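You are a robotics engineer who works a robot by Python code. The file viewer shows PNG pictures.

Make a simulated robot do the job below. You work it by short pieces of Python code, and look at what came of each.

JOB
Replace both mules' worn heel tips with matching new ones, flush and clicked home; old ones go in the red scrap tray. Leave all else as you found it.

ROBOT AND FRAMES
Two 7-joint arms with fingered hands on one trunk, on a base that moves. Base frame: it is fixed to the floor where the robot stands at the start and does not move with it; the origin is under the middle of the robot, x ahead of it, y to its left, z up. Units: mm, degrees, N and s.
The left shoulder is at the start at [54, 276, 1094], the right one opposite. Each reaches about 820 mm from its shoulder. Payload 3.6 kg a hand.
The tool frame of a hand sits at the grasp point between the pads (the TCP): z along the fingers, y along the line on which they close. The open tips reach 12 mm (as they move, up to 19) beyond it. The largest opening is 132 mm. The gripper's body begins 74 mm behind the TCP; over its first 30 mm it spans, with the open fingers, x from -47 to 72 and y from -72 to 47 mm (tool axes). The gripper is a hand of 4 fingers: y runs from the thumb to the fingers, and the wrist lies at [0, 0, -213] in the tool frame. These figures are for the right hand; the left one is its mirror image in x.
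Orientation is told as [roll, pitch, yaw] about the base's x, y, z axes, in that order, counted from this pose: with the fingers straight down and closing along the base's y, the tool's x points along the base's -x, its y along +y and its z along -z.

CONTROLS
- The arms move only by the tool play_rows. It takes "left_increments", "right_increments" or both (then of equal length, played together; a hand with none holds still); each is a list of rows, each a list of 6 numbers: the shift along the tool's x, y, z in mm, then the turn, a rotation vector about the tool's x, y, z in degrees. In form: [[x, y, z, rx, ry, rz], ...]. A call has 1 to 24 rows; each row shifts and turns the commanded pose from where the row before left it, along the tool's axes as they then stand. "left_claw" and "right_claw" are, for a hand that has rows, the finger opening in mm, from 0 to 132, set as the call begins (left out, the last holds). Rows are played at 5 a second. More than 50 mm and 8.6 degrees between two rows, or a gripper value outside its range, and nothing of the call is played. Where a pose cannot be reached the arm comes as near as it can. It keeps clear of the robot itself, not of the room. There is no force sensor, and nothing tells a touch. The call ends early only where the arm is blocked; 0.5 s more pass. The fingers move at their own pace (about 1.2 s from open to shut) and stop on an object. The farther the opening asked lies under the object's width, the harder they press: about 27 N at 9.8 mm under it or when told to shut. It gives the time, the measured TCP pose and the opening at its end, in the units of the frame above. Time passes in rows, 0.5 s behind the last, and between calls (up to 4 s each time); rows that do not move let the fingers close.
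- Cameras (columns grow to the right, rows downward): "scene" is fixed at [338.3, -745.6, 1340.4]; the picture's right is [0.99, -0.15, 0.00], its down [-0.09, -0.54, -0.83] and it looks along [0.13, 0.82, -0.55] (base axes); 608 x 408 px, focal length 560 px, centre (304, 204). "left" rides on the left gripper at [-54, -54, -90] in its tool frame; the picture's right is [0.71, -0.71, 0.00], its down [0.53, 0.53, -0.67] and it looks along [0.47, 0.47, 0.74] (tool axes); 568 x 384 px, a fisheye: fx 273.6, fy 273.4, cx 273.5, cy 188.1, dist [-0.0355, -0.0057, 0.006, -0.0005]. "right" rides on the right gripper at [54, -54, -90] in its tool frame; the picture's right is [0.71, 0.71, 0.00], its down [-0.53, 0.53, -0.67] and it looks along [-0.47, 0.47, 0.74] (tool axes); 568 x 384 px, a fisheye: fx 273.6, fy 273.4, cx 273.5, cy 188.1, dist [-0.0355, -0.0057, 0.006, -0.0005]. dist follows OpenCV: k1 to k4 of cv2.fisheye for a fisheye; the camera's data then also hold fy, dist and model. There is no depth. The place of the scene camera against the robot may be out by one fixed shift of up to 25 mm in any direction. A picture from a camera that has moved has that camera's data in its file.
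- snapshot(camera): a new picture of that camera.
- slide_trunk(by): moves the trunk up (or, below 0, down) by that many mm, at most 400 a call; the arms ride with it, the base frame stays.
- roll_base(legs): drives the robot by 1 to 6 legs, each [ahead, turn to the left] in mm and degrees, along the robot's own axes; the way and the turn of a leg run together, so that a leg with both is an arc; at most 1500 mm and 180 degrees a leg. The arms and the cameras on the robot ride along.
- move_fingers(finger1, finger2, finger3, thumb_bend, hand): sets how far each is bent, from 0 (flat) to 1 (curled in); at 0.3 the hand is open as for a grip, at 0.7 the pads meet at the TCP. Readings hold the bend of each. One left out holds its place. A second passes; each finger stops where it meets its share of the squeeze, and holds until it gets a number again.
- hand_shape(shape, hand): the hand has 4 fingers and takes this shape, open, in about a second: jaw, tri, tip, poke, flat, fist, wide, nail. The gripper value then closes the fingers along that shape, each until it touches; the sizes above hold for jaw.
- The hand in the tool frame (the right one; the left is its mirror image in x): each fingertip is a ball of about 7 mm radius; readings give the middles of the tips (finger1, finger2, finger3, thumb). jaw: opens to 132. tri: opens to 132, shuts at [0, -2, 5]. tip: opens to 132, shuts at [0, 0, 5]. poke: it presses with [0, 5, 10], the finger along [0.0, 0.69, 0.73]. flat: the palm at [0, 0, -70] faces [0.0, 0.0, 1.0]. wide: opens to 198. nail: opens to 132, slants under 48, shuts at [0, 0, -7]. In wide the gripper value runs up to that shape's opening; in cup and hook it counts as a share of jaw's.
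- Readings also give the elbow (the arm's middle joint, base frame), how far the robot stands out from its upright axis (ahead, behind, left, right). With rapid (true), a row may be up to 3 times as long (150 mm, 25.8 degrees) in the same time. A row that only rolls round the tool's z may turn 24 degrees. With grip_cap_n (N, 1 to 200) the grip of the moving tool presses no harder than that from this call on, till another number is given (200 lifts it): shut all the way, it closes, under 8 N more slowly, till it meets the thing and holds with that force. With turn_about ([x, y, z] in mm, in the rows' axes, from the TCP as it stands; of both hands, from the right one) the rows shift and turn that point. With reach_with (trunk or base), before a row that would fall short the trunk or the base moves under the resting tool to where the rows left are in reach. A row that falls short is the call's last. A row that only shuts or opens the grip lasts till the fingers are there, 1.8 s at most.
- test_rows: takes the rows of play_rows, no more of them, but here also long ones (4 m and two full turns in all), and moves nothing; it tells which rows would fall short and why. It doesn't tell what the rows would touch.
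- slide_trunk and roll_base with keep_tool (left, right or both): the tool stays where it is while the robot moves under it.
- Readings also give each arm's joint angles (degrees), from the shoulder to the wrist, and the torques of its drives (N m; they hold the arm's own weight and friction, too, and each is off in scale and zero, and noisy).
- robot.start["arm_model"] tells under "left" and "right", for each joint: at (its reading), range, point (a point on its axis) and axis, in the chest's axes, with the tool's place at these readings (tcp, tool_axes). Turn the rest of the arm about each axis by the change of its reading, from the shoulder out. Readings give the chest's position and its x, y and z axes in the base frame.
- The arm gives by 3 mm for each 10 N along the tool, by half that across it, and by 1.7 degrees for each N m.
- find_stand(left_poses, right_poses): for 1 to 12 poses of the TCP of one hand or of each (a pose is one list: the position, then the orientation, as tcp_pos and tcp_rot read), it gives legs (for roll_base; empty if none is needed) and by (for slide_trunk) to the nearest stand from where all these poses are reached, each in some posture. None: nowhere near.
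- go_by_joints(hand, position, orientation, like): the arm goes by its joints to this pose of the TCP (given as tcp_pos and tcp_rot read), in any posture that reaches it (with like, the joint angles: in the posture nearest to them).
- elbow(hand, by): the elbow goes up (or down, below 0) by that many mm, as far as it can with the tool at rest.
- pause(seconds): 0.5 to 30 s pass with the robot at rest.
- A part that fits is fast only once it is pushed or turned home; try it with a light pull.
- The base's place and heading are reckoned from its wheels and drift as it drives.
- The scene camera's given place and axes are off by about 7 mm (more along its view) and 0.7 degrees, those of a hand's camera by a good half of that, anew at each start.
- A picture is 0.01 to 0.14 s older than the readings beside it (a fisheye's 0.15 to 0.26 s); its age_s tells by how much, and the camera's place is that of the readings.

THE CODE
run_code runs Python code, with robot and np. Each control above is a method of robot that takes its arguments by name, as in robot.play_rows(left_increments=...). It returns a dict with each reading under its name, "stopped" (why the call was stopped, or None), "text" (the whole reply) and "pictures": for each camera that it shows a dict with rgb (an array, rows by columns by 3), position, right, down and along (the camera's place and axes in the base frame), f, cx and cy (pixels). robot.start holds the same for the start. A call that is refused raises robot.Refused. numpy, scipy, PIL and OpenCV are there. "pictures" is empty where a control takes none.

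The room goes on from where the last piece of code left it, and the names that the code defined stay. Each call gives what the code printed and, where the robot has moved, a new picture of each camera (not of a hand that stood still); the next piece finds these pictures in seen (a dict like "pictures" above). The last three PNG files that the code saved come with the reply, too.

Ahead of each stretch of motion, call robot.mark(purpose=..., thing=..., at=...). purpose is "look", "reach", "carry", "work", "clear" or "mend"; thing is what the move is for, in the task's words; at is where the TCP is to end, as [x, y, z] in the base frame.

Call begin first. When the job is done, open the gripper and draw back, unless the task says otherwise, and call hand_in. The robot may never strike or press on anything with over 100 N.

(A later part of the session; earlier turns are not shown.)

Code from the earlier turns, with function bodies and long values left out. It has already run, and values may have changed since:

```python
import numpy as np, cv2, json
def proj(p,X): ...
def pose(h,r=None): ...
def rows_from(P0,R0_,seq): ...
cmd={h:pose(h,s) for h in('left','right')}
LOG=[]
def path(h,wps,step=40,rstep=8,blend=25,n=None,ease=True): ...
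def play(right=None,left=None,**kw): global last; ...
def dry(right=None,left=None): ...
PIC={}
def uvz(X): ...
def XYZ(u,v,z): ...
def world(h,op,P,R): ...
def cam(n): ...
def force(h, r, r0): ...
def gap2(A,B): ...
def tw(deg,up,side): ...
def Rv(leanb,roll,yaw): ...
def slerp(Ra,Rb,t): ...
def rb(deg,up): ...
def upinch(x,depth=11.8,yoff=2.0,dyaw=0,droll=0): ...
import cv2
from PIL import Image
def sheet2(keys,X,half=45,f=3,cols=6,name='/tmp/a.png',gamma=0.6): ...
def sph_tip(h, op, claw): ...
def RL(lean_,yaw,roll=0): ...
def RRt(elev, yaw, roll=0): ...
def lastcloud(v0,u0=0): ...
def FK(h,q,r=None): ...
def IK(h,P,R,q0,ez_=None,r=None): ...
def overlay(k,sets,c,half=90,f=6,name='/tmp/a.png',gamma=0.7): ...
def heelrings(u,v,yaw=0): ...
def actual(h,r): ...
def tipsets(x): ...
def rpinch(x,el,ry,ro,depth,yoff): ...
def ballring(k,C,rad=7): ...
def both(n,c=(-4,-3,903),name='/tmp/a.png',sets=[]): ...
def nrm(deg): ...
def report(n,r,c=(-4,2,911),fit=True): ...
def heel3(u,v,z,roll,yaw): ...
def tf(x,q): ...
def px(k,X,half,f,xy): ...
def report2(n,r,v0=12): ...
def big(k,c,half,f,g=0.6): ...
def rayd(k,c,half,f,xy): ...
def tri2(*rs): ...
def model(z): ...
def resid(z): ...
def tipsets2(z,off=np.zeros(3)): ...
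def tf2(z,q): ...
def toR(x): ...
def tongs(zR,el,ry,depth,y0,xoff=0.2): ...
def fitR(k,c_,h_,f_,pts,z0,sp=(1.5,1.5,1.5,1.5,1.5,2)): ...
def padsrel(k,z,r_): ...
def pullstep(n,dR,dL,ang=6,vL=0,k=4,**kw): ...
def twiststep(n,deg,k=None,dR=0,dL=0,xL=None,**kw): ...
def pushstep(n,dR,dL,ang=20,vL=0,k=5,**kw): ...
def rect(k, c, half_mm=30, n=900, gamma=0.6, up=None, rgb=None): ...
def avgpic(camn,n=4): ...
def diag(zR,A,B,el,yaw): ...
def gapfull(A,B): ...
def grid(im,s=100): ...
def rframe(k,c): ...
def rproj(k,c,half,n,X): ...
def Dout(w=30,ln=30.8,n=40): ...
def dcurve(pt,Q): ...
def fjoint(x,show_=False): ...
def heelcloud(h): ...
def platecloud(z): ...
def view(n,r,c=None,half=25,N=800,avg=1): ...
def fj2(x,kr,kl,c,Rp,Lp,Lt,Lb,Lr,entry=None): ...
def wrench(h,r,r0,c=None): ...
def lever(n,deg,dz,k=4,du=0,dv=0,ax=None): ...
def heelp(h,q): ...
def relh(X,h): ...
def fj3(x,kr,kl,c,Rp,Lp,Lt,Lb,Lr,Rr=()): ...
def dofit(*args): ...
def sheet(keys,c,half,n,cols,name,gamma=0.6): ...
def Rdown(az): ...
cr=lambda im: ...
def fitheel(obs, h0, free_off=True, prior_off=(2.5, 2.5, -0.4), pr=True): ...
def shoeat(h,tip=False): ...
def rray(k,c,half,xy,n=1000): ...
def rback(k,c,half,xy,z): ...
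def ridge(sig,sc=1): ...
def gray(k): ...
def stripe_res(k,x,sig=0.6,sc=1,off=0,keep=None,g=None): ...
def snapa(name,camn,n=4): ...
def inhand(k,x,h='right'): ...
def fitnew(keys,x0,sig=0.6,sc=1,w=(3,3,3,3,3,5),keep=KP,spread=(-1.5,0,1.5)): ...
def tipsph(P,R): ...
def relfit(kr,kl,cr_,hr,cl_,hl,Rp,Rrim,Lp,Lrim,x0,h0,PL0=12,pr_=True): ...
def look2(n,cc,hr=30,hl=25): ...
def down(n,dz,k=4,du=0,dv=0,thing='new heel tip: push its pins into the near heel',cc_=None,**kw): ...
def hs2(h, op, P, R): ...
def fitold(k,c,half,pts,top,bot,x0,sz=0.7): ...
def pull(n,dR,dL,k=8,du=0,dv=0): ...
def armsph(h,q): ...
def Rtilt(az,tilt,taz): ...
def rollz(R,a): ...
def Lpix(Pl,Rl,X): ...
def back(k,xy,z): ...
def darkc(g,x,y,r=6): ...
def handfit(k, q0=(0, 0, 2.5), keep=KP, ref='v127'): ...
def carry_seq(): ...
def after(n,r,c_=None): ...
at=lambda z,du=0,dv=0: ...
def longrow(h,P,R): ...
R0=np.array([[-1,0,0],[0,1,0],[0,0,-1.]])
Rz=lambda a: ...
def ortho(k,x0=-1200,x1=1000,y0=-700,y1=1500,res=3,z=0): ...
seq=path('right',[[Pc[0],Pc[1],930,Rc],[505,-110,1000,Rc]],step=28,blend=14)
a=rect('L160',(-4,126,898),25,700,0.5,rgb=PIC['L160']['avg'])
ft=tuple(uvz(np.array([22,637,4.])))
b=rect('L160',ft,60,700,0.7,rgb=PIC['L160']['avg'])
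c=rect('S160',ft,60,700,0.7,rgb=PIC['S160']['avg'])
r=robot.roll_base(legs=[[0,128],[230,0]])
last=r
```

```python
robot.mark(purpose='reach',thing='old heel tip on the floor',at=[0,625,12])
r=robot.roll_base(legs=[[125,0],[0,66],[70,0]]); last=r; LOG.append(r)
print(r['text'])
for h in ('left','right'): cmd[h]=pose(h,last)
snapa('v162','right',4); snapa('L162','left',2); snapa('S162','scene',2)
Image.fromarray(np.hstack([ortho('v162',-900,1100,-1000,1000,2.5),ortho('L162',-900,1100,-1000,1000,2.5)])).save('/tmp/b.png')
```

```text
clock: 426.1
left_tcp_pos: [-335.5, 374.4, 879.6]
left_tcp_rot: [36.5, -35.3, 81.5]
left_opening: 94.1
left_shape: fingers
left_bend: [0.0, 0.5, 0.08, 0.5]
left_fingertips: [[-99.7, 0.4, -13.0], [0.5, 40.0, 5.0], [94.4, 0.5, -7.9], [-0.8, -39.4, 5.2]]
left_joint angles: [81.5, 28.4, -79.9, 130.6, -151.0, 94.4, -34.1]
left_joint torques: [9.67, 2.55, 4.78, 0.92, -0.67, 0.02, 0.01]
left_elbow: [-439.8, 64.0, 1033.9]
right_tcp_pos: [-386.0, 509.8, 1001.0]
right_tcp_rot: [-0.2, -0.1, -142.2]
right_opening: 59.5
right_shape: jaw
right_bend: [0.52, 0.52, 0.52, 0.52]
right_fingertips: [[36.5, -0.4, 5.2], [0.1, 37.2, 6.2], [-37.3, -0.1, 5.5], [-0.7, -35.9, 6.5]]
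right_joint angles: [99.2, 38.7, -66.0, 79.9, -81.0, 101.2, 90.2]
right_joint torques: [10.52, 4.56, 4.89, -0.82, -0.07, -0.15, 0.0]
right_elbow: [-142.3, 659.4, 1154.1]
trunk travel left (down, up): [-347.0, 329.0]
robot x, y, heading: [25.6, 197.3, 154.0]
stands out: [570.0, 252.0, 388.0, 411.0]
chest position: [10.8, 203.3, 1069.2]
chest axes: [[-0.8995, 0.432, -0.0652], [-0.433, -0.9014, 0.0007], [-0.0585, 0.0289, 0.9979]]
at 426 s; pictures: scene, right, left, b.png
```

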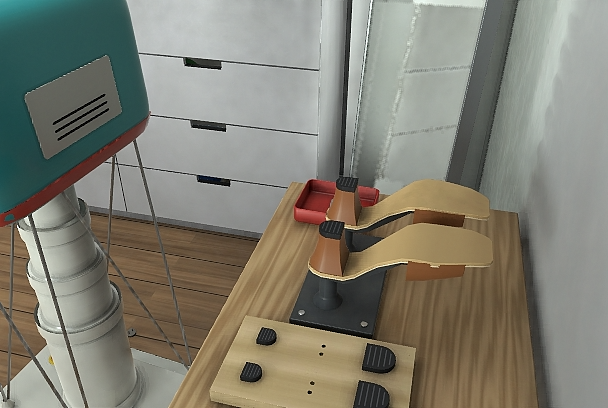

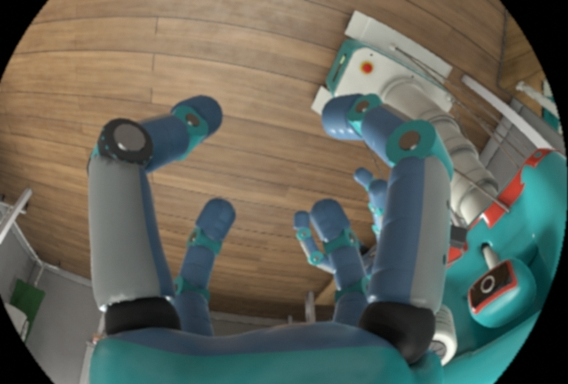

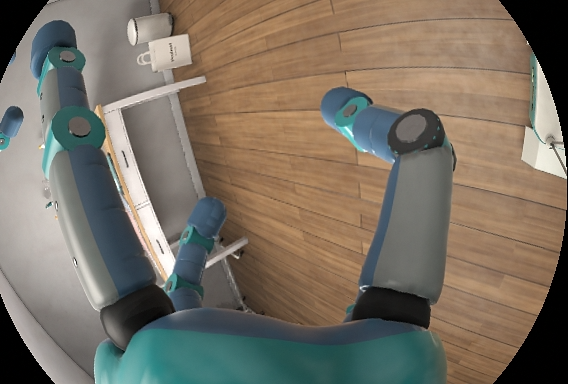

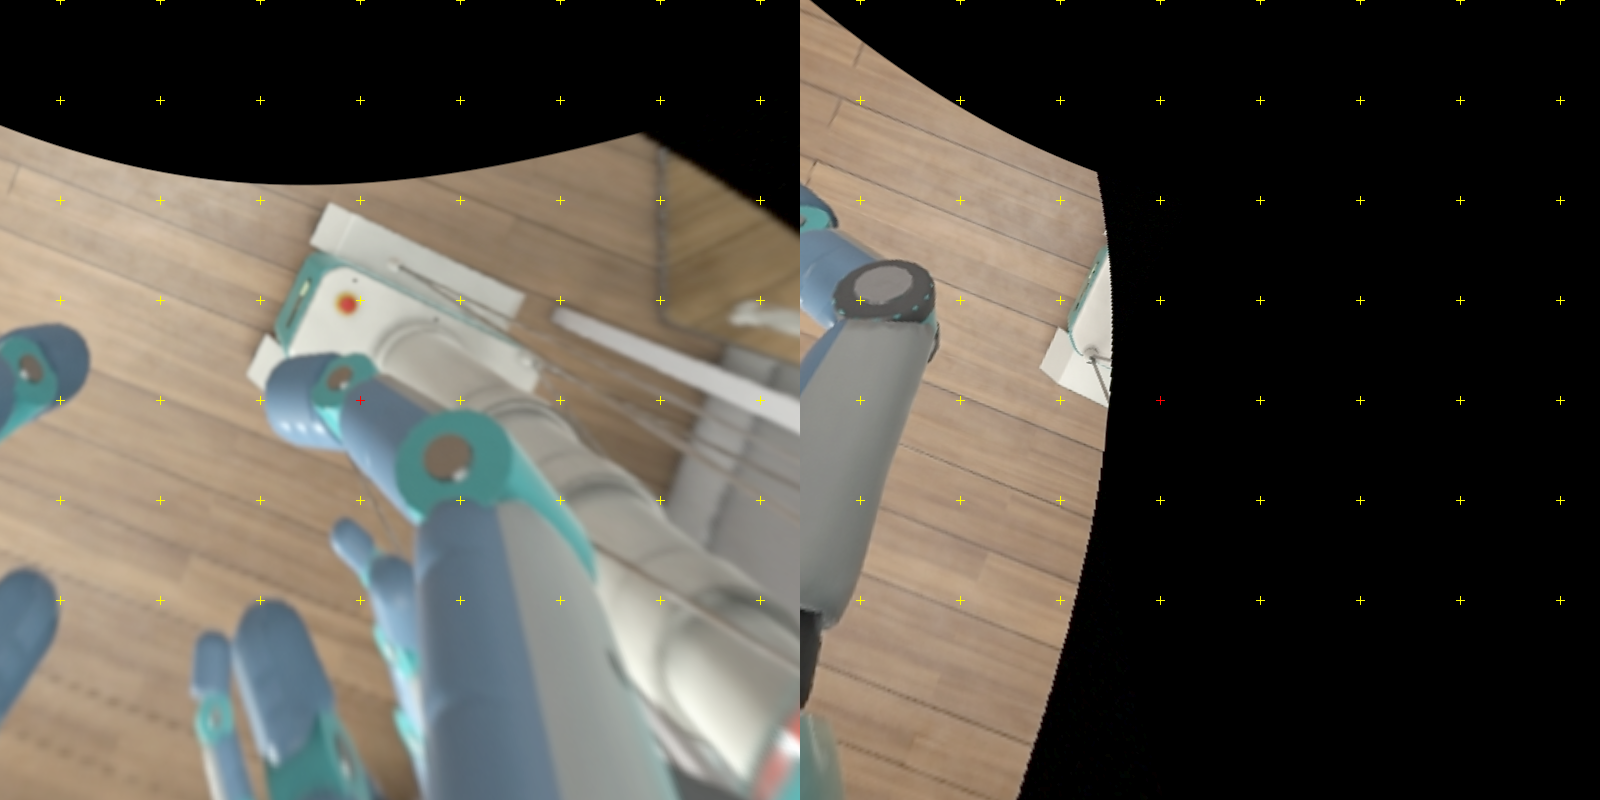

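```python
print(robot.find_stand(right_poses=[[-6,625,12,0,0,-125]])['text'])
robot.mark(purpose='reach',thing='old heel tip on the floor',at=[-6,625,12])
r=robot.slide_trunk(by=-325); last=r; LOG.append(r)
print(r['text'])
for h in ('left','right'): cmd[h]=pose(h,last)
```

```text
legs: [[0.0, -45.0], [106.1, 0.0], [0.0, 45.0]]
by: -300.0
clock: 430.9
left_tcp_pos: [-335.8, 374.8, 554.8]
left_tcp_rot: [36.2, -35.1, 81.6]
left_opening: 94.1
left_shape: fingers
left_bend: [0.0, 0.5, 0.08, 0.5]
left_fingertips: [[-99.7, 0.4, -13.0], [0.5, 40.0, 5.0], [94.4, 0.5, -7.9], [-0.8, -39.4, 5.2]]
left_joint angles: [102.2, 25.6, -80.6, 141.2, -150.5, 112.2, -25.0]
left_joint torques: [8.99, 2.02, 4.23, 1.04, -0.71, 0.0, -0.05]
left_elbow: [-491.2, 147.8, 683.2]
right_tcp_pos: [-387.0, 509.9, 676.3]
right_tcp_rot: [-0.2, -0.1, -142.2]
right_opening: 59.5
right_shape: jaw
right_bend: [0.52, 0.52, 0.52, 0.52]
right_fingertips: [[36.5, -0.4, 5.2], [0.1, 37.2, 6.2], [-37.3, -0.1, 5.5], [-0.7, -35.9, 6.5]]
right_joint angles: [115.3, 48.4, -57.0, 101.0, -79.7, 107.0, 107.2]
right_joint torques: [9.67, 4.04, 4.76, -1.32, -0.06, -0.1, -0.07]
right_elbow: [-205.4, 720.0, 801.6]
trunk travel left (down, up): [-22.0, 654.0]
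robot x, y, heading: [26.9, 200.1, 154.3]
stands out: [570.0, 253.0, 352.0, 434.0]
chest position: [-57.6, 235.9, 746.9]
chest axes: [[-0.8113, 0.3902, -0.4353], [-0.4335, -0.9012, 0.0], [-0.3923, 0.1887, 0.9003]]
at 431 s; pictures: scene, right, left
```

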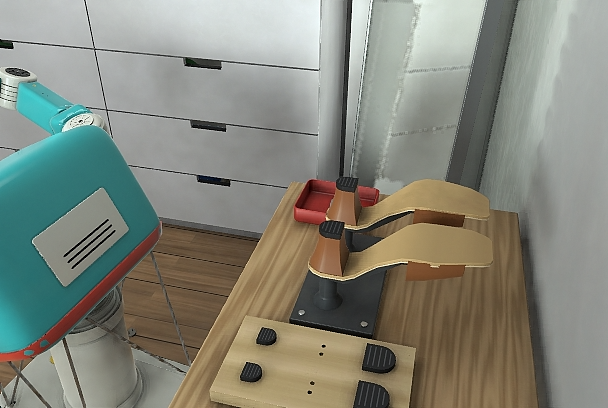

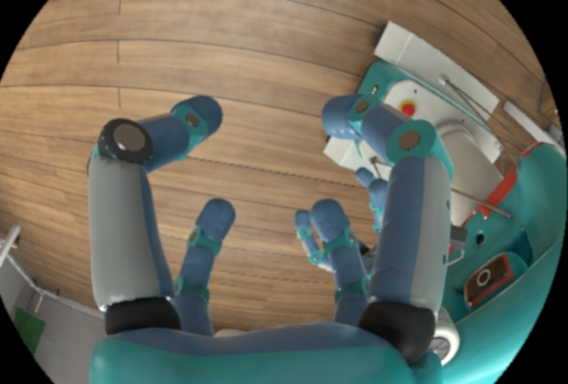

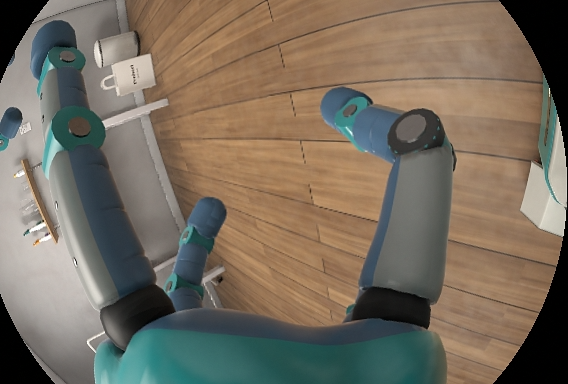

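```python
def RB(x,y,z,r=None):
    bx,by_,bh=(r or last)['robot x, y, heading']; return np.array([bx,by_,0])+Rz(bh)@np.array([x,y,z],float)
def toRB(P,r=None):
    bx,by_,bh=(r or last)['robot x, y, heading']; return Rz(-bh)@(np.array(P,float)-[bx,by_,0])
Ry=lambda yaw:Rz(yaw)@R0
print(toRB([-6,625,5]))
hov=np.array([-8,632,130.])
seq=path('right',[[*RB(440,-310,520),Ry(-138)],[*RB(280,-395,290),Ry(-130)],[*hov,Ry(-125)]],step=46,blend=60)
print(len(seq),dry(right=seq))
print(robot.test_rows(right_increments=rows_from(*cmd['right'],seq+[(np.array([-6,625,z]),Ry(-125)) for z in (90,50,10)]))['text'])
Lh=actual('left',last); q=last['right_joint angles']
for P,R in seq:
    q,e,el=IK('right',P,R,q); print(toRB(P).round(0),gap2(world('right',[60]*4,P,R),Lh)[0],q,toRB(el).round(0))
```

```text
[ 213.90717904 -368.60024248    5.        ]
17 True
every row is in reach
right fingertips at the last pose, as now bent (base frame): [[15.0, 656.0, 5.0], [24.0, 604.0, 4.0], [-27.0, 595.0, 4.0], [-36.0, 647.0, 4.0]]
[ 502. -118.  663.] 52.8 [112.3  51.7 -56.9 105.1 -80.3 105.8 106.6] [ 427. -385.  793.]
[ 490. -153.  636.] 57.3 [107.   58.3 -56.2 112.3 -81.2 103.4 104.9] [ 411. -423.  778.]
[ 479. -189.  610.] 77.9 [101.5  65.  -55.7 118.4 -82.6 100.4 102. ] [ 388. -458.  767.]
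[ 467. -225.  583.] 101.1 [ 95.7  72.  -55.5 123.4 -84.5  96.6  97.9] [ 360. -492.  760.]
[ 456. -261.  557.] 128.0 [ 89.7  79.2 -55.7 127.  -86.7  91.7  92.8] [ 328. -520.  759.]
[ 442. -292.  528.] 158.5 [ 83.6  85.6 -56.8 130.  -89.5  85.8  88.1] [ 296. -541.  762.]
[ 423. -316.  497.] 186.6 [ 77.6  90.5 -58.9 132.8 -93.7  79.3  84.8] [ 270. -555.  765.]
[ 399. -332.  462.] 206.6 [ 71.5  93.5 -61.9 135.6 -99.8  72.8  83.7] [ 251. -564.  764.]
[ 374. -345.  425.] 223.9 [  65.2   95.1  -65.4  137.3 -107.6   66.7   83.6] [ 237. -569.  760.]
[ 349. -358.  389.] 242.6 [  59.    95.5  -69.   137.4 -116.2   61.1   84.1] [ 227. -573.  753.]
[ 324. -372.  353.] 254.8 [  52.9   94.7  -72.4  136.  -125.1   55.9   84.9] [ 217. -576.  741.]
[ 300. -383.  316.] 269.0 [  47.1   92.6  -75.2  133.1 -133.9   51.5   86.2] [ 210. -578.  724.]
[ 278. -389.  278.] 282.8 [  42.2   88.4  -77.2  128.7 -141.9   48.6   87.7] [ 204. -576.  698.]
[ 260. -388.  237.] 296.0 [  38.3   82.6  -78.6  122.9 -148.7   46.8   88.9] [ 200. -572.  665.]
[ 243. -382.  194.] 310.4 [  35.3   76.   -79.7  115.9 -154.1   45.2   89.5] [ 193. -562.  628.]
[ 227. -377.  151.] 329.5 [  32.8   69.3  -80.7  107.8 -158.5   42.8   89.5] [ 185. -548.  594.]
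[ 219. -374.  130.] 340.7 [  31.8   65.9  -81.1  103.3 -160.4   41.3   89.4] [ 180. -539.  577.]
at 431 s; pictures: scene
```

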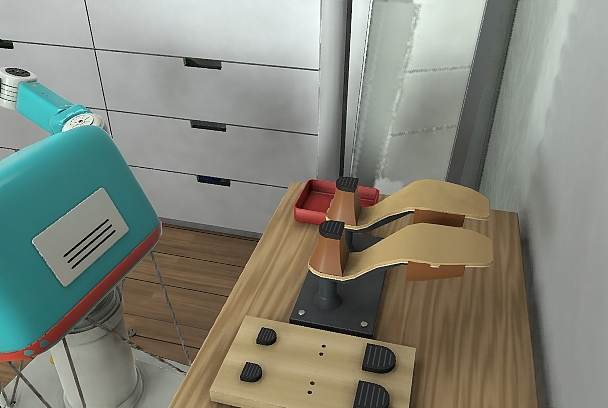

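```python
robot.mark(purpose='reach',thing='old heel tip on the floor',at=hov.tolist())
r=play(right=seq)
snapa('v163','right',6)
def topv(k,c,half=60,z=7,n=1000,gam=0.7,step=10):
    p=cam(k); g=np.linspace(-half,half,n); A,B=np.meshgrid(g,g)
    P=np.c_[c[0]+A.ravel(),c[1]-B.ravel(),np.full(A.size,z)]
    q=np.array(proj(p,P)).reshape(-1,2).astype(np.float32)
    im=cv2.remap(np.float32(p.get('avg',p['rgb'])),q[:,0].reshape(n,n),q[:,1].reshape(n,n),cv2.INTER_CUBIC)
    return grid((255*(np.clip(im,0,255)/255.)**gam).astype(np.uint8))
Image.fromarray(topv('v163',(-6,625),50)).save('/tmp/a.png')
```

```text
t 435.3 stopped None
right pos [-8.3, 631.7, 129.5] rot [0.4, 0.0, -125.2] open 59.5 cmd [ -8. 632. 130.]
  tips [[36.5, -0.4, 5.2], [0.1, 37.2, 6.2], [-37.3, -0.1, 5.5], [-0.7, -35.9, 6.5]] bend [0.52, 0.52, 0.52, 0.52]
  q [32.6, 66.3, -82.1, 104.2, -160.4, 41.8, 90.5] tq [2.11, 9.68, 1.49, 1.44, 0.06, -0.04, -0.08] elbow [92.1, 768.2, 573.7]
at 435 s; pictures: scene, right, a.png
```

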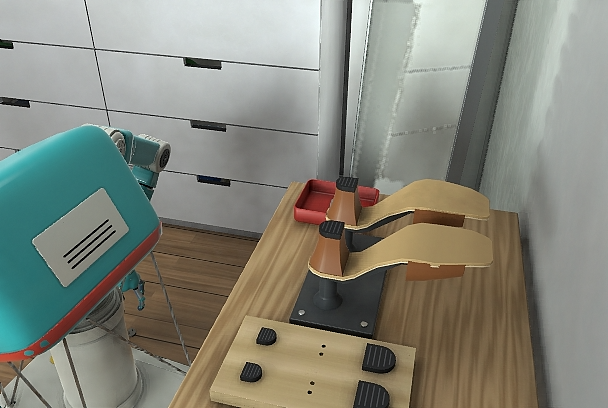

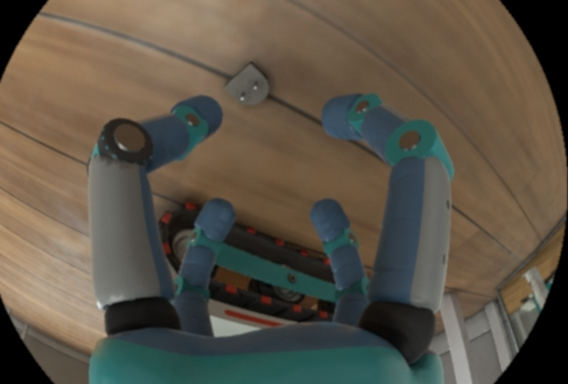

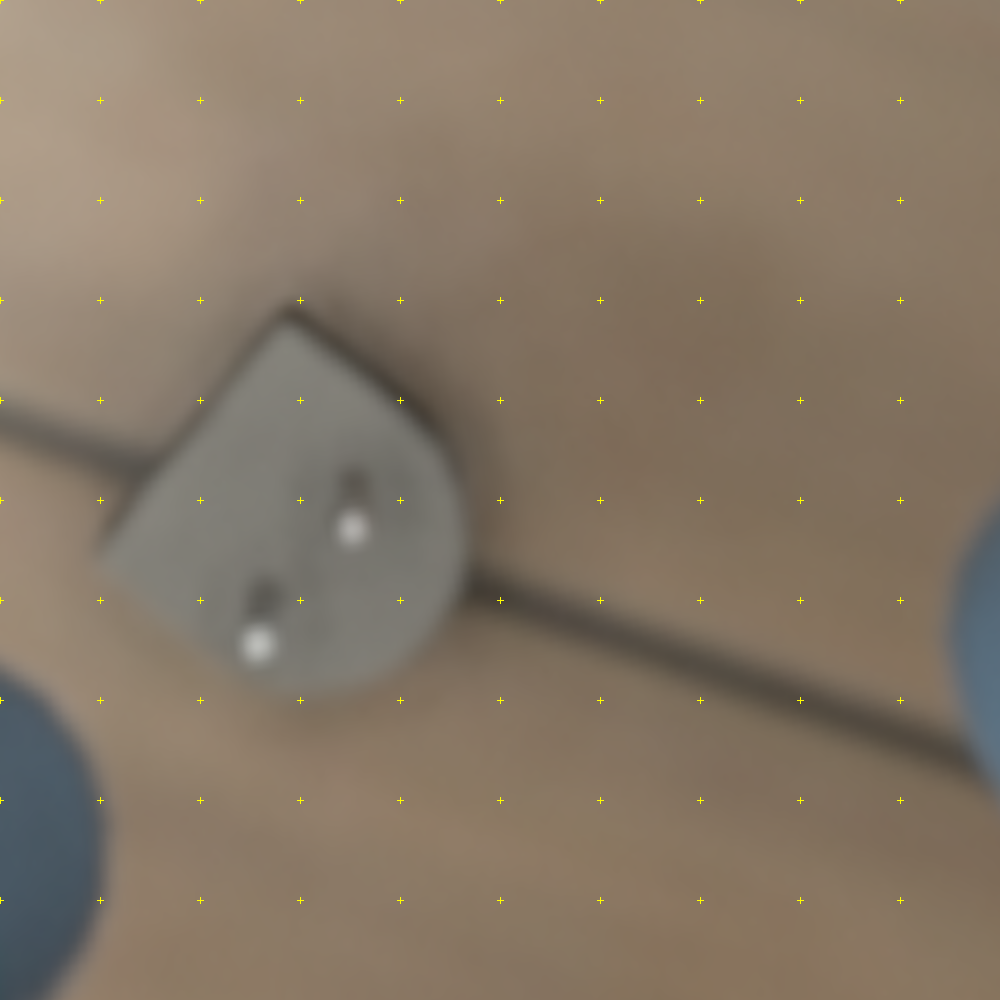

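```python
seq=path('right',[[-23,622.5,75,Ry(-129)],[-25,621,40,Ry(-129)]],step=28,blend=14)
print(len(seq),robot.test_rows(right_increments=rows_from(*cmd['right'],seq+[(np.array([-25,621,z]),Ry(-129)) for z in (20,4)]))['text'])
robot.mark(purpose='reach',thing='old heel tip on the floor',at=[-25,621,40])
r=play(right=seq,right_claw=44)
snapa('v164','right',6)
Image.fromarray(topv('v164',(-25,621),40)).save('/tmp/a.png')
```

```text
5 every row is in reach
right fingertips at the last pose, as now bent (base frame): [[-2.0, 650.0, -1.0], [4.0, 598.0, -2.0], [-48.0, 593.0, -2.0], [-54.0, 645.0, -2.0]]
t 436.7 stopped None
right pos [-25.8, 622.1, 41.2] rot [-0.1, 0.2, -128.9] open 43.0 cmd [-25. 621.  40.]
  tips [[28.9, -0.6, 4.3], [-0.4, 28.0, 4.4], [-28.2, 0.2, 5.0], [0.1, -28.2, 4.8]] bend [0.57, 0.57, 0.57, 0.57]
  q [33.3, 50.7, -82.2, 79.8, -158.4, 33.8, 89.0] tq [1.88, 8.5, 1.58, 1.29, -0.17, -0.01, 0.01] elbow [70.5, 719.7, 509.9]
at 437 s; pictures: scene, right, a.png
```

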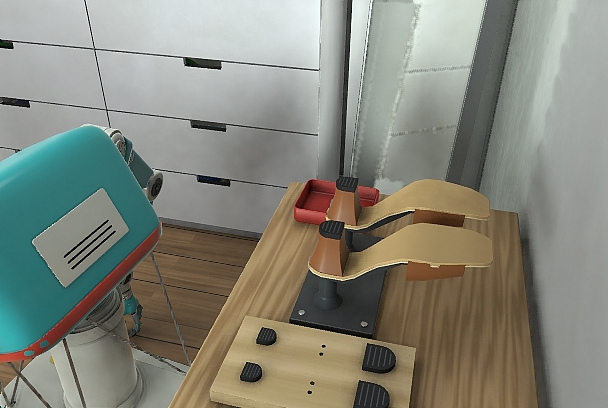

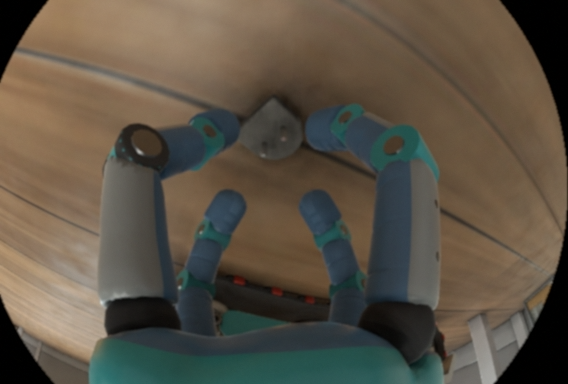

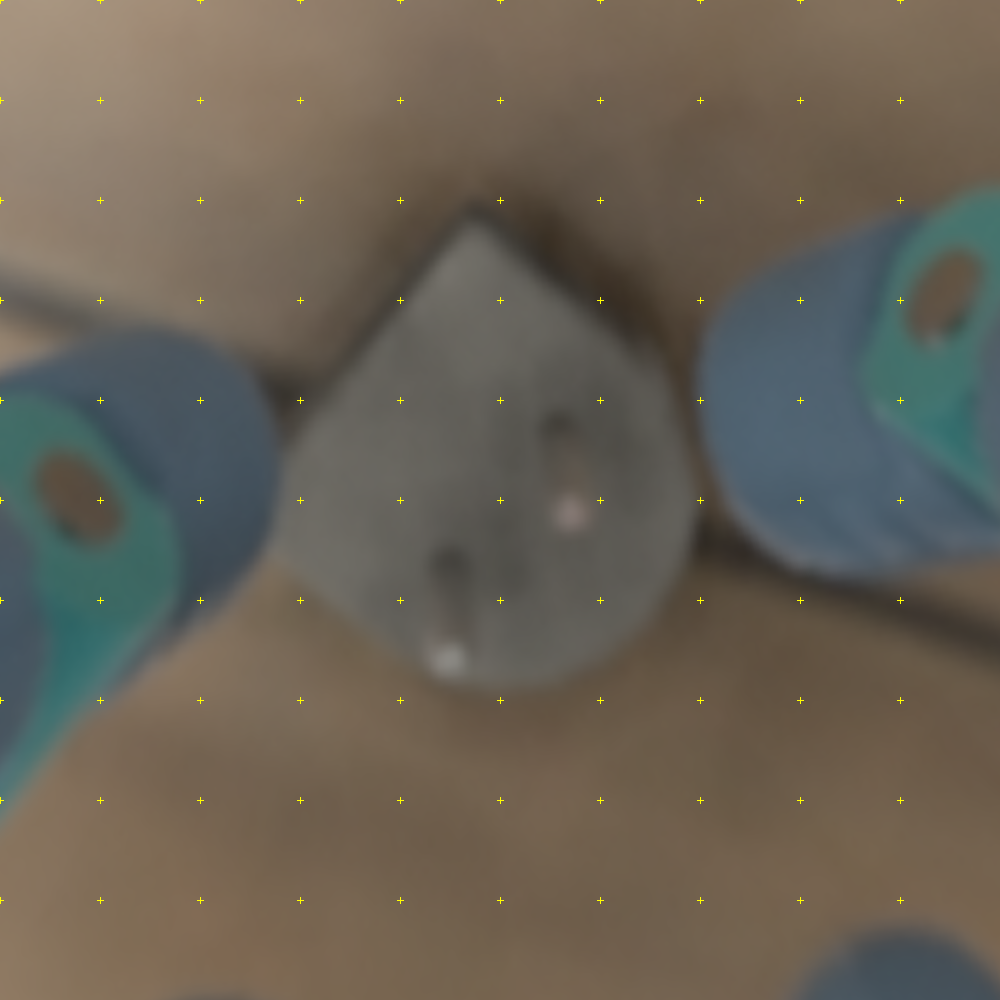

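```python
R_=Ry(-129); c=np.array([-24.6,620.6])
rfree=last
robot.mark(purpose='reach',thing='old heel tip on the floor',at=[*c,10.5])
r=play(right=[(np.r_[c,z],R_) for z in (33,22,14,10.3)])
print('F',force('right',r,rfree))
snapa('v165','right',3)
Image.fromarray(topv('v165',(-25,621),40)).save('/tmp/a.png')
```

```text
t 437.8 stopped None
right pos [-24.4, 621.6, 11.5] rot [-0.2, 0.2, -128.9] open 43.5 cmd [-24.6 620.6  10.3]
  tips [[28.9, -0.6, 4.3], [-0.4, 28.0, 4.4], [-28.2, 0.2, 5.0], [0.1, -28.2, 4.8]] bend [0.57, 0.57, 0.57, 0.57]
  q [34.3, 45.5, -84.3, 70.0, -157.0, 29.0, 88.3] tq [1.46, 6.85, 1.19, 0.58, -0.12, -0.14, -0.05] elbow [61.0, 699.3, 488.7]
F [-0.  -0.4 -6.5]
at 438 s; pictures: scene, right, a.png
```

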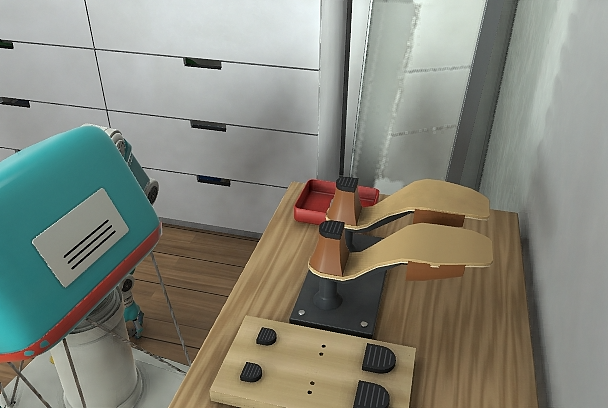

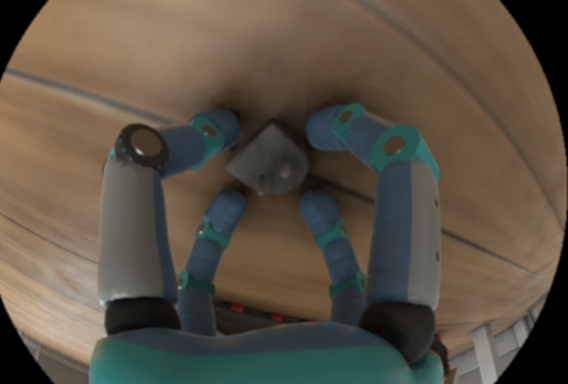

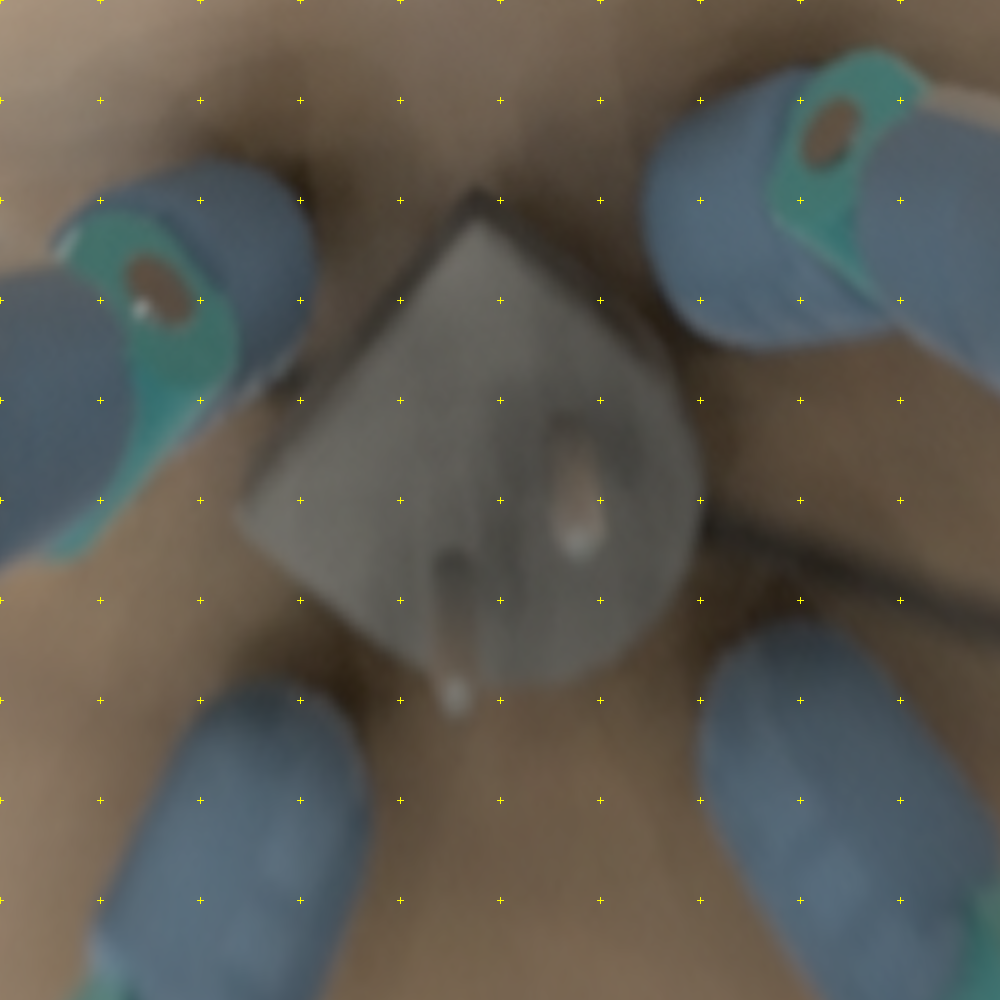

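```python
robot.mark(purpose='reach',thing='old heel tip on the floor: grip it',at=[*c,10.5])
r=play(right=[(np.r_[c,10.5],R_)],right_claw=20,grip_cap_n=12)
robot.mark(purpose='carry',thing='old heel tip: lift it off the floor',at=[*c,40])
r=play(right=[(np.r_[c,z],R_) for z in (15,23,31,40)])
snapa('v166','right',3)
Image.fromarray(topv('v166',(-25,621),40,z=r['right_tcp_pos'][2]-4.5)).save('/tmp/a.png')
```

```text
t 438.5 stopped None
right pos [-25.7, 622.6, 12.1] rot [-0.5, 0.2, -128.9] open 31.5 cmd [-24.6 620.6  10.5]
  tips [[20.1, -0.5, 3.7], [0.6, 19.6, 4.3], [-20.0, 0.3, 4.5], [-0.4, -21.3, 4.3]] bend [0.62, 0.63, 0.62, 0.6]
  q [34.1, 45.5, -84.0, 69.9, -157.7, 29.1, 88.6] tq [0.95, 6.65, 0.4, 0.48, 0.36, -0.07, -0.04] elbow [61.0, 699.3, 488.7]
t 439.7 stopped None
right pos [-24.3, 621.0, 40.6] rot [-0.2, 0.2, -128.9] open 30.6 cmd [-24.6 620.6  40. ]
  tips [[20.1, -0.5, 3.7], [-0.4, 18.5, 3.9], [-20.0, 0.3, 4.5], [-0.4, -21.3, 4.3]] bend [0.63, 0.63, 0.63, 0.61]
  q [33.4, 50.6, -82.4, 79.9, -158.5, 34.0, 89.3] tq [1.84, 8.27, 1.46, 0.88, -0.06, -0.03, -0.01] elbow [69.7, 718.6, 511.4]
at 440 s; pictures: scene, right, a.png
```

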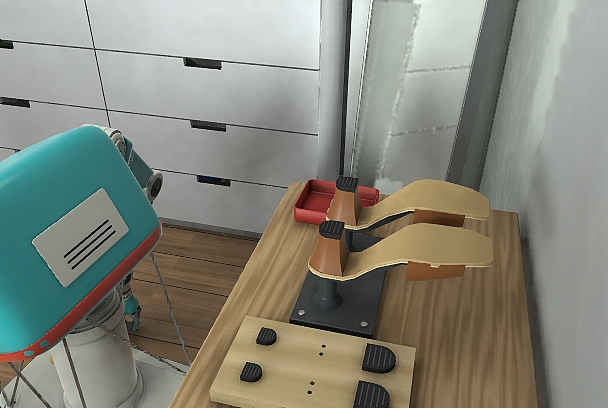

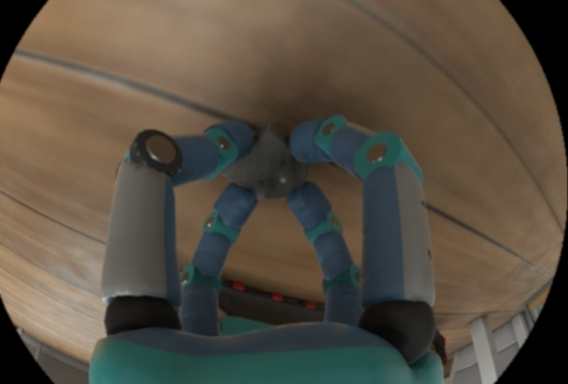

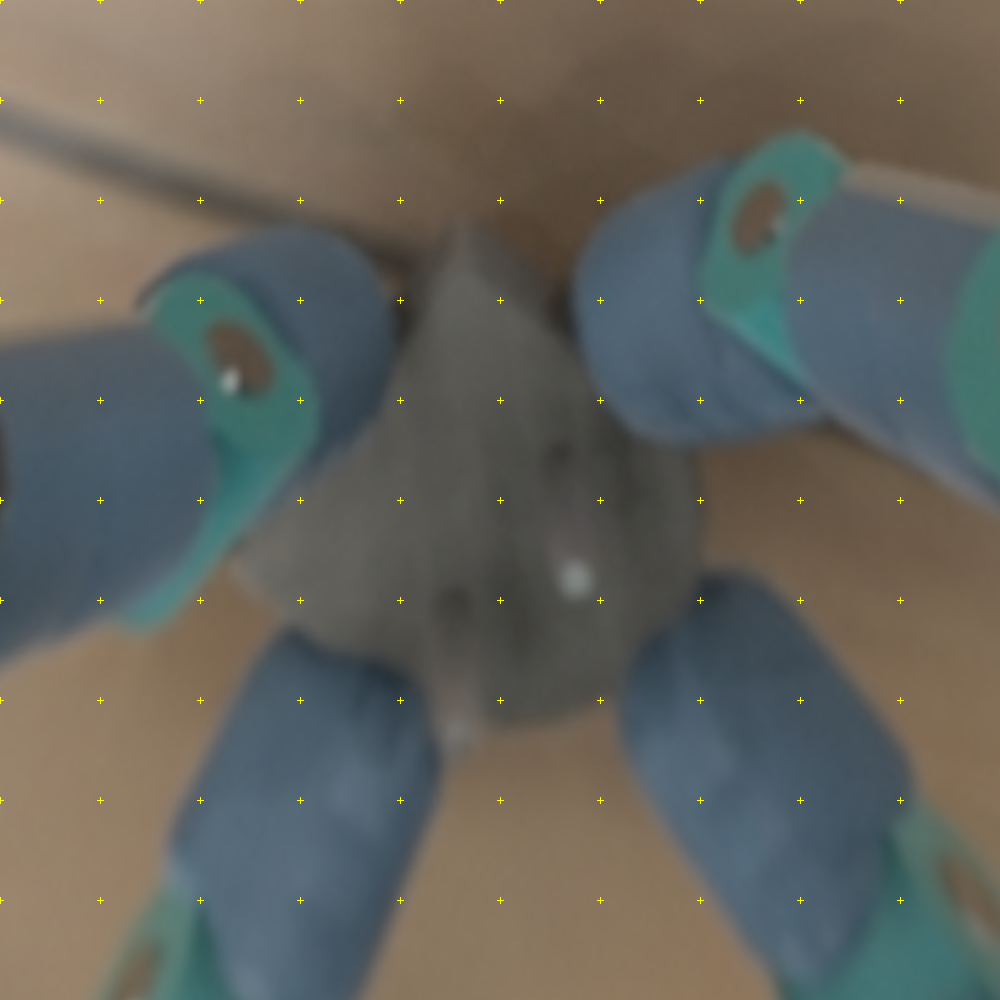

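```python
seq=path('right',[[*RB(240,-370,150),Ry(-129)],[*RB(330,-370,360),Ry(-133)],[*RB(470,-280,570),Ry(-140)]],step=44,blend=60)
ok=dry(right=seq); print(len(seq),ok,min(gap2(world('right',[30]*4,P,R),actual('left',last))[0] for P,R in seq))
assert ok
robot.mark(purpose='carry',thing='old heel tip: from the floor to the red scrap tray',at=[540,130,800])
r=play(right=seq)
assert r['stopped'] is None and r['right_opening']>27
r=robot.slide_trunk(by=325); last=r; LOG.append(r)
for h in ('left','right'): cmd[h]=pose(h,last)
print(r['text'])
```

```text
15 True 156.2
t 443.3 stopped None
right pos [-276.6, 654.8, 568.6] rot [0.1, 0.0, -139.8] open 30.7 cmd [-275.2  656.2  570. ]
  tips [[20.1, -0.5, 3.7], [-0.4, 18.5, 3.9], [-20.0, 0.3, 4.5], [-0.4, -19.0, 4.2]] bend [0.63, 0.63, 0.63, 0.61]
  q [91.6, 81.8, -54.8, 123.7, -83.8, 92.9, 88.7] tq [6.7, 7.34, 4.67, -0.75, -0.19, -0.15, -0.06] elbow [-34.8, 813.7, 764.4]
clock: 447.9
left_tcp_pos: [-336.3, 373.7, 878.1]
left_tcp_rot: [36.4, -35.3, 81.5]
left_opening: 94.1
left_shape: fingers
left_bend: [0.0, 0.5, 0.08, 0.5]
left_fingertips: [[-99.7, 0.4, -13.0], [0.5, 40.0, 5.0], [94.4, 0.5, -7.9], [-0.8, -39.4, 5.2]]
left_joint angles: [89.7, 29.7, -86.1, 130.8, -147.6, 89.9, -26.6]
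left_joint torques: [9.68, 2.83, 5.28, 0.41, -0.83, 0.11, 0.04]
left_elbow: [-441.6, 73.2, 1075.3]
right_tcp_pos: [-275.0, 656.3, 893.4]
right_tcp_rot: [-0.2, 0.1, -140.1]
right_opening: 30.3
right_shape: jaw
right_bend: [0.63, 0.63, 0.63, 0.61]
right_fingertips: [[20.1, -0.5, 3.7], [-0.4, 18.5, 3.9], [-20.0, 0.3, 4.5], [-0.2, -20.9, 5.3]]
right_joint angles: [71.5, 64.1, -54.9, 104.1, -90.5, 97.4, 78.7]
right_joint torques: [8.81, 7.13, 4.96, -0.71, -0.24, -0.13, -0.1]
right_elbow: [-12.3, 766.1, 1073.2]
trunk travel left (down, up): [-347.0, 329.0]
robot x, y, heading: [26.9, 200.1, 154.3]
stands out: [525.0, 252.0, 386.0, 567.0]
chest position: [11.8, 203.2, 1065.4]
chest axes: [[-0.8992, 0.4323, -0.067], [-0.4333, -0.9012, 0.0], [-0.0604, 0.029, 0.9978]]
at 448 s; pictures: scene, right, left
```

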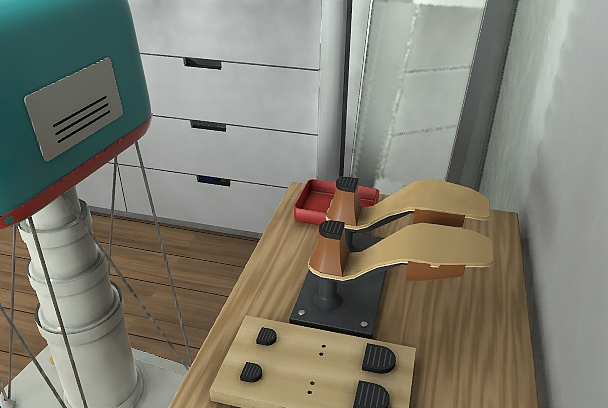

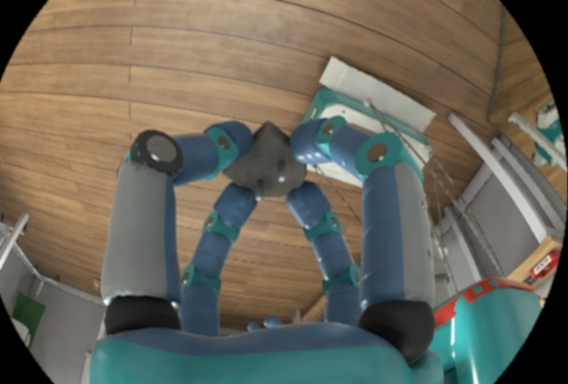

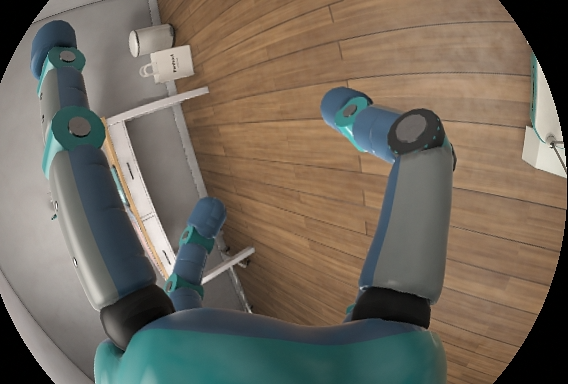

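```python
snapa('v167','right',2)
leg=toRB(XYZ(*back('v167',(451,116),0))); print('leg in robot frame',leg.round(0),np.hypot(leg[0]-38,leg[1]+29),np.hypot(leg[0]-38,leg[1]-29))
assert np.hypot(leg[0]-38,leg[1]+29)>450
robot.mark(purpose='carry',thing='old heel tip: to the red scrap tray',at=[500,130,893])
r=robot.roll_base(legs=[[0,-134]]); last=r; LOG.append(r)
for h in ('left','right'): cmd[h]=pose(h,last)
print(r['text'])
snapa('v168','right',4); snapa('L168','left',2); snapa('S168','scene',2)
Image.fromarray(topv('v168',(530,120),200,z=787)).save('/tmp/a.png')
```

```text
leg in robot frame [-415. -234.    0.] 497.5910068738565 524.1579431290301
clock: 454.6
left_tcp_pos: [383.6, 395.2, 879.6]
left_tcp_rot: [36.5, -35.2, -57.7]
left_opening: 94.1
left_shape: fingers
left_bend: [0.0, 0.5, 0.08, 0.5]
left_fingertips: [[-99.7, 0.4, -13.0], [0.5, 40.0, 5.0], [94.4, 0.5, -7.9], [-0.8, -39.4, 5.2]]
left_joint angles: [89.9, 28.8, -86.0, 130.1, -147.3, 90.2, -26.6]
left_joint torques: [9.42, 4.51, 4.63, 1.48, -0.41, 0.2, 0.0]
left_elbow: [267.1, 691.0, 1078.0]
right_tcp_pos: [522.4, 140.8, 895.6]
right_tcp_rot: [-0.3, 0.1, 80.4]
right_opening: 30.1
right_shape: jaw
right_bend: [0.63, 0.64, 0.63, 0.61]
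right_fingertips: [[20.1, -0.5, 3.7], [0.6, 18.0, 3.8], [-20.0, 0.3, 4.5], [-0.2, -20.9, 5.3]]
right_joint angles: [71.2, 64.9, -54.7, 104.2, -90.4, 97.3, 78.2]
right_joint torques: [10.39, -0.38, 5.28, 0.04, 0.09, -0.34, -0.01]
right_elbow: [389.6, -113.9, 1071.2]
trunk travel left (down, up): [-344.0, 332.0]
robot x, y, heading: [-7.4, 298.5, 15.3]
stands out: [526.0, 258.0, 381.0, 570.0]
chest position: [8.4, 300.9, 1066.2]
chest axes: [[0.9629, 0.261, -0.068], [-0.2616, 0.9652, 0.0001], [0.0657, 0.0177, 0.9977]]
at 455 s; pictures: scene, right, left, a.png
```

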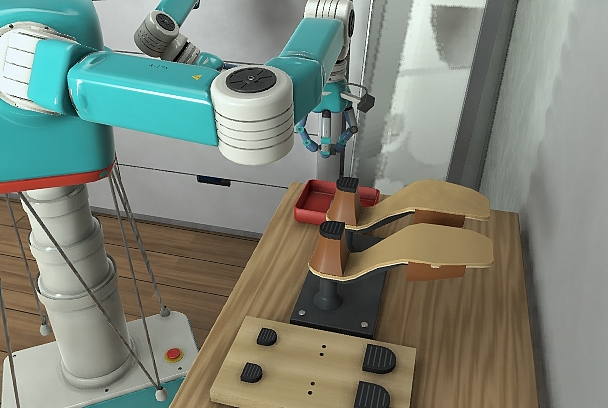

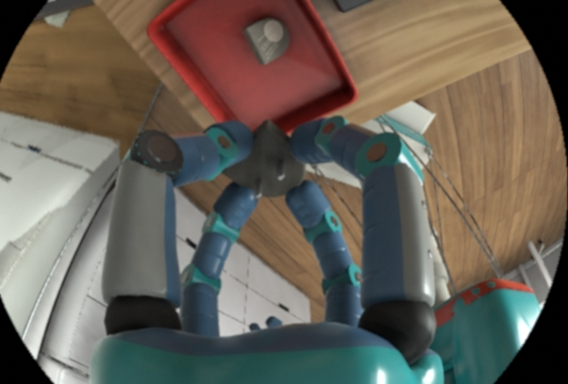

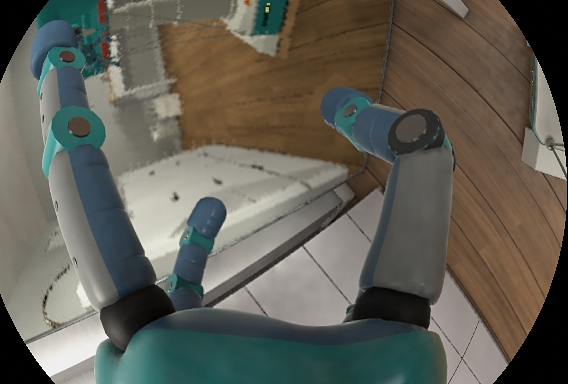

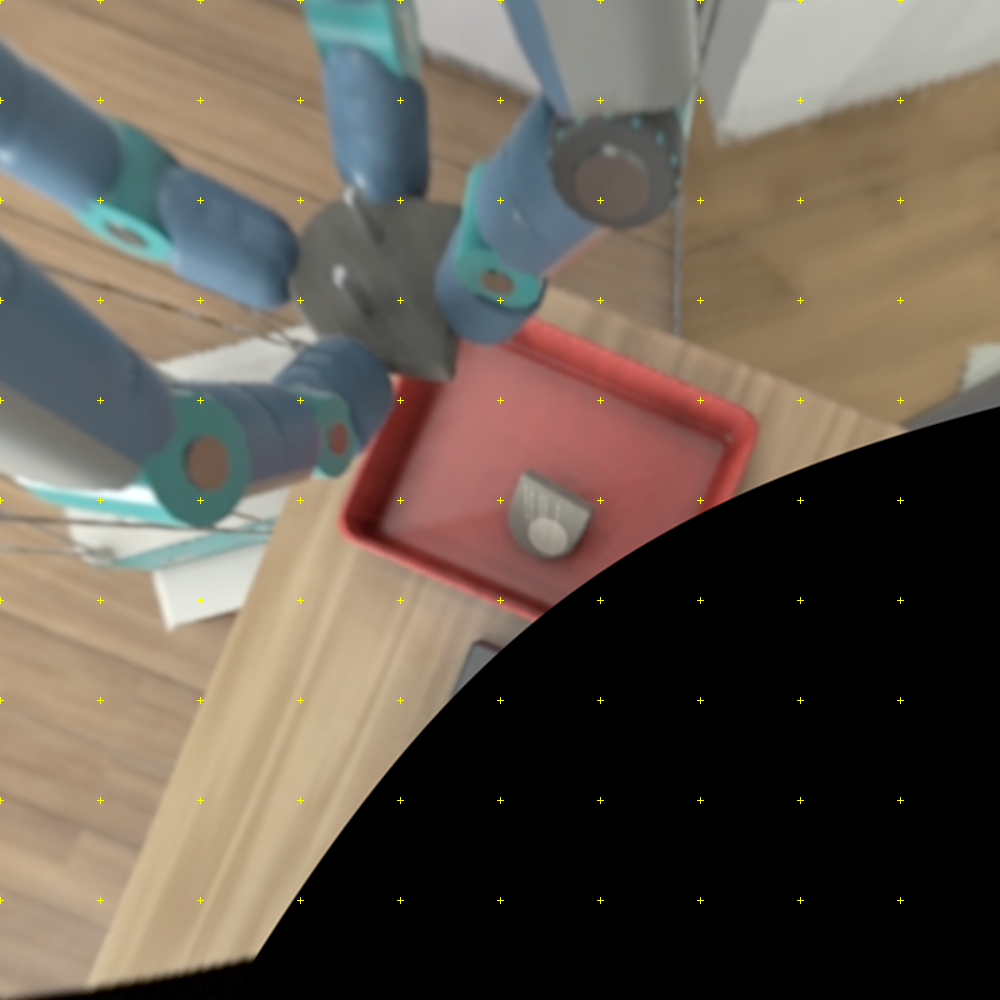

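```python
Rc=cmd['right'][1]; Rt=Ry(76)
seq=path('right',[[525.5,154,835,Rt],[526,154.5,792,Rt]],step=24,blend=12)
ok=dry(right=seq); print(len(seq),ok); assert ok
robot.mark(purpose='carry',thing='old heel tip: into the red scrap tray',at=[526,154.5,792])
r=play(right=seq)
snapa('v169','right',3); snapa('S169','scene',2)
Image.fromarray(topv('v169',(535,145),90,z=787)).save('/tmp/a.png')
```

```text
6 True
t 456.3 stopped None
right pos [524.9, 155.0, 797.3] rot [-0.4, -0.9, 76.2] open 31.0 cmd [526.  154.5 792. ]
  tips [[20.3, -0.1, 4.3], [0.5, 18.6, 2.3], [-18.5, -0.3, 3.0], [0.3, -20.2, 5.4]] bend [0.62, 0.64, 0.64, 0.61]
  q [63.1, 59.2, -59.6, 101.1, -100.3, 87.7, 81.9] tq [5.12, 5.87, 1.93, -0.45, -0.38, -0.16, -0.01] elbow [387.5, -104.4, 1019.0]
at 456 s; pictures: scene, right, a.png
```

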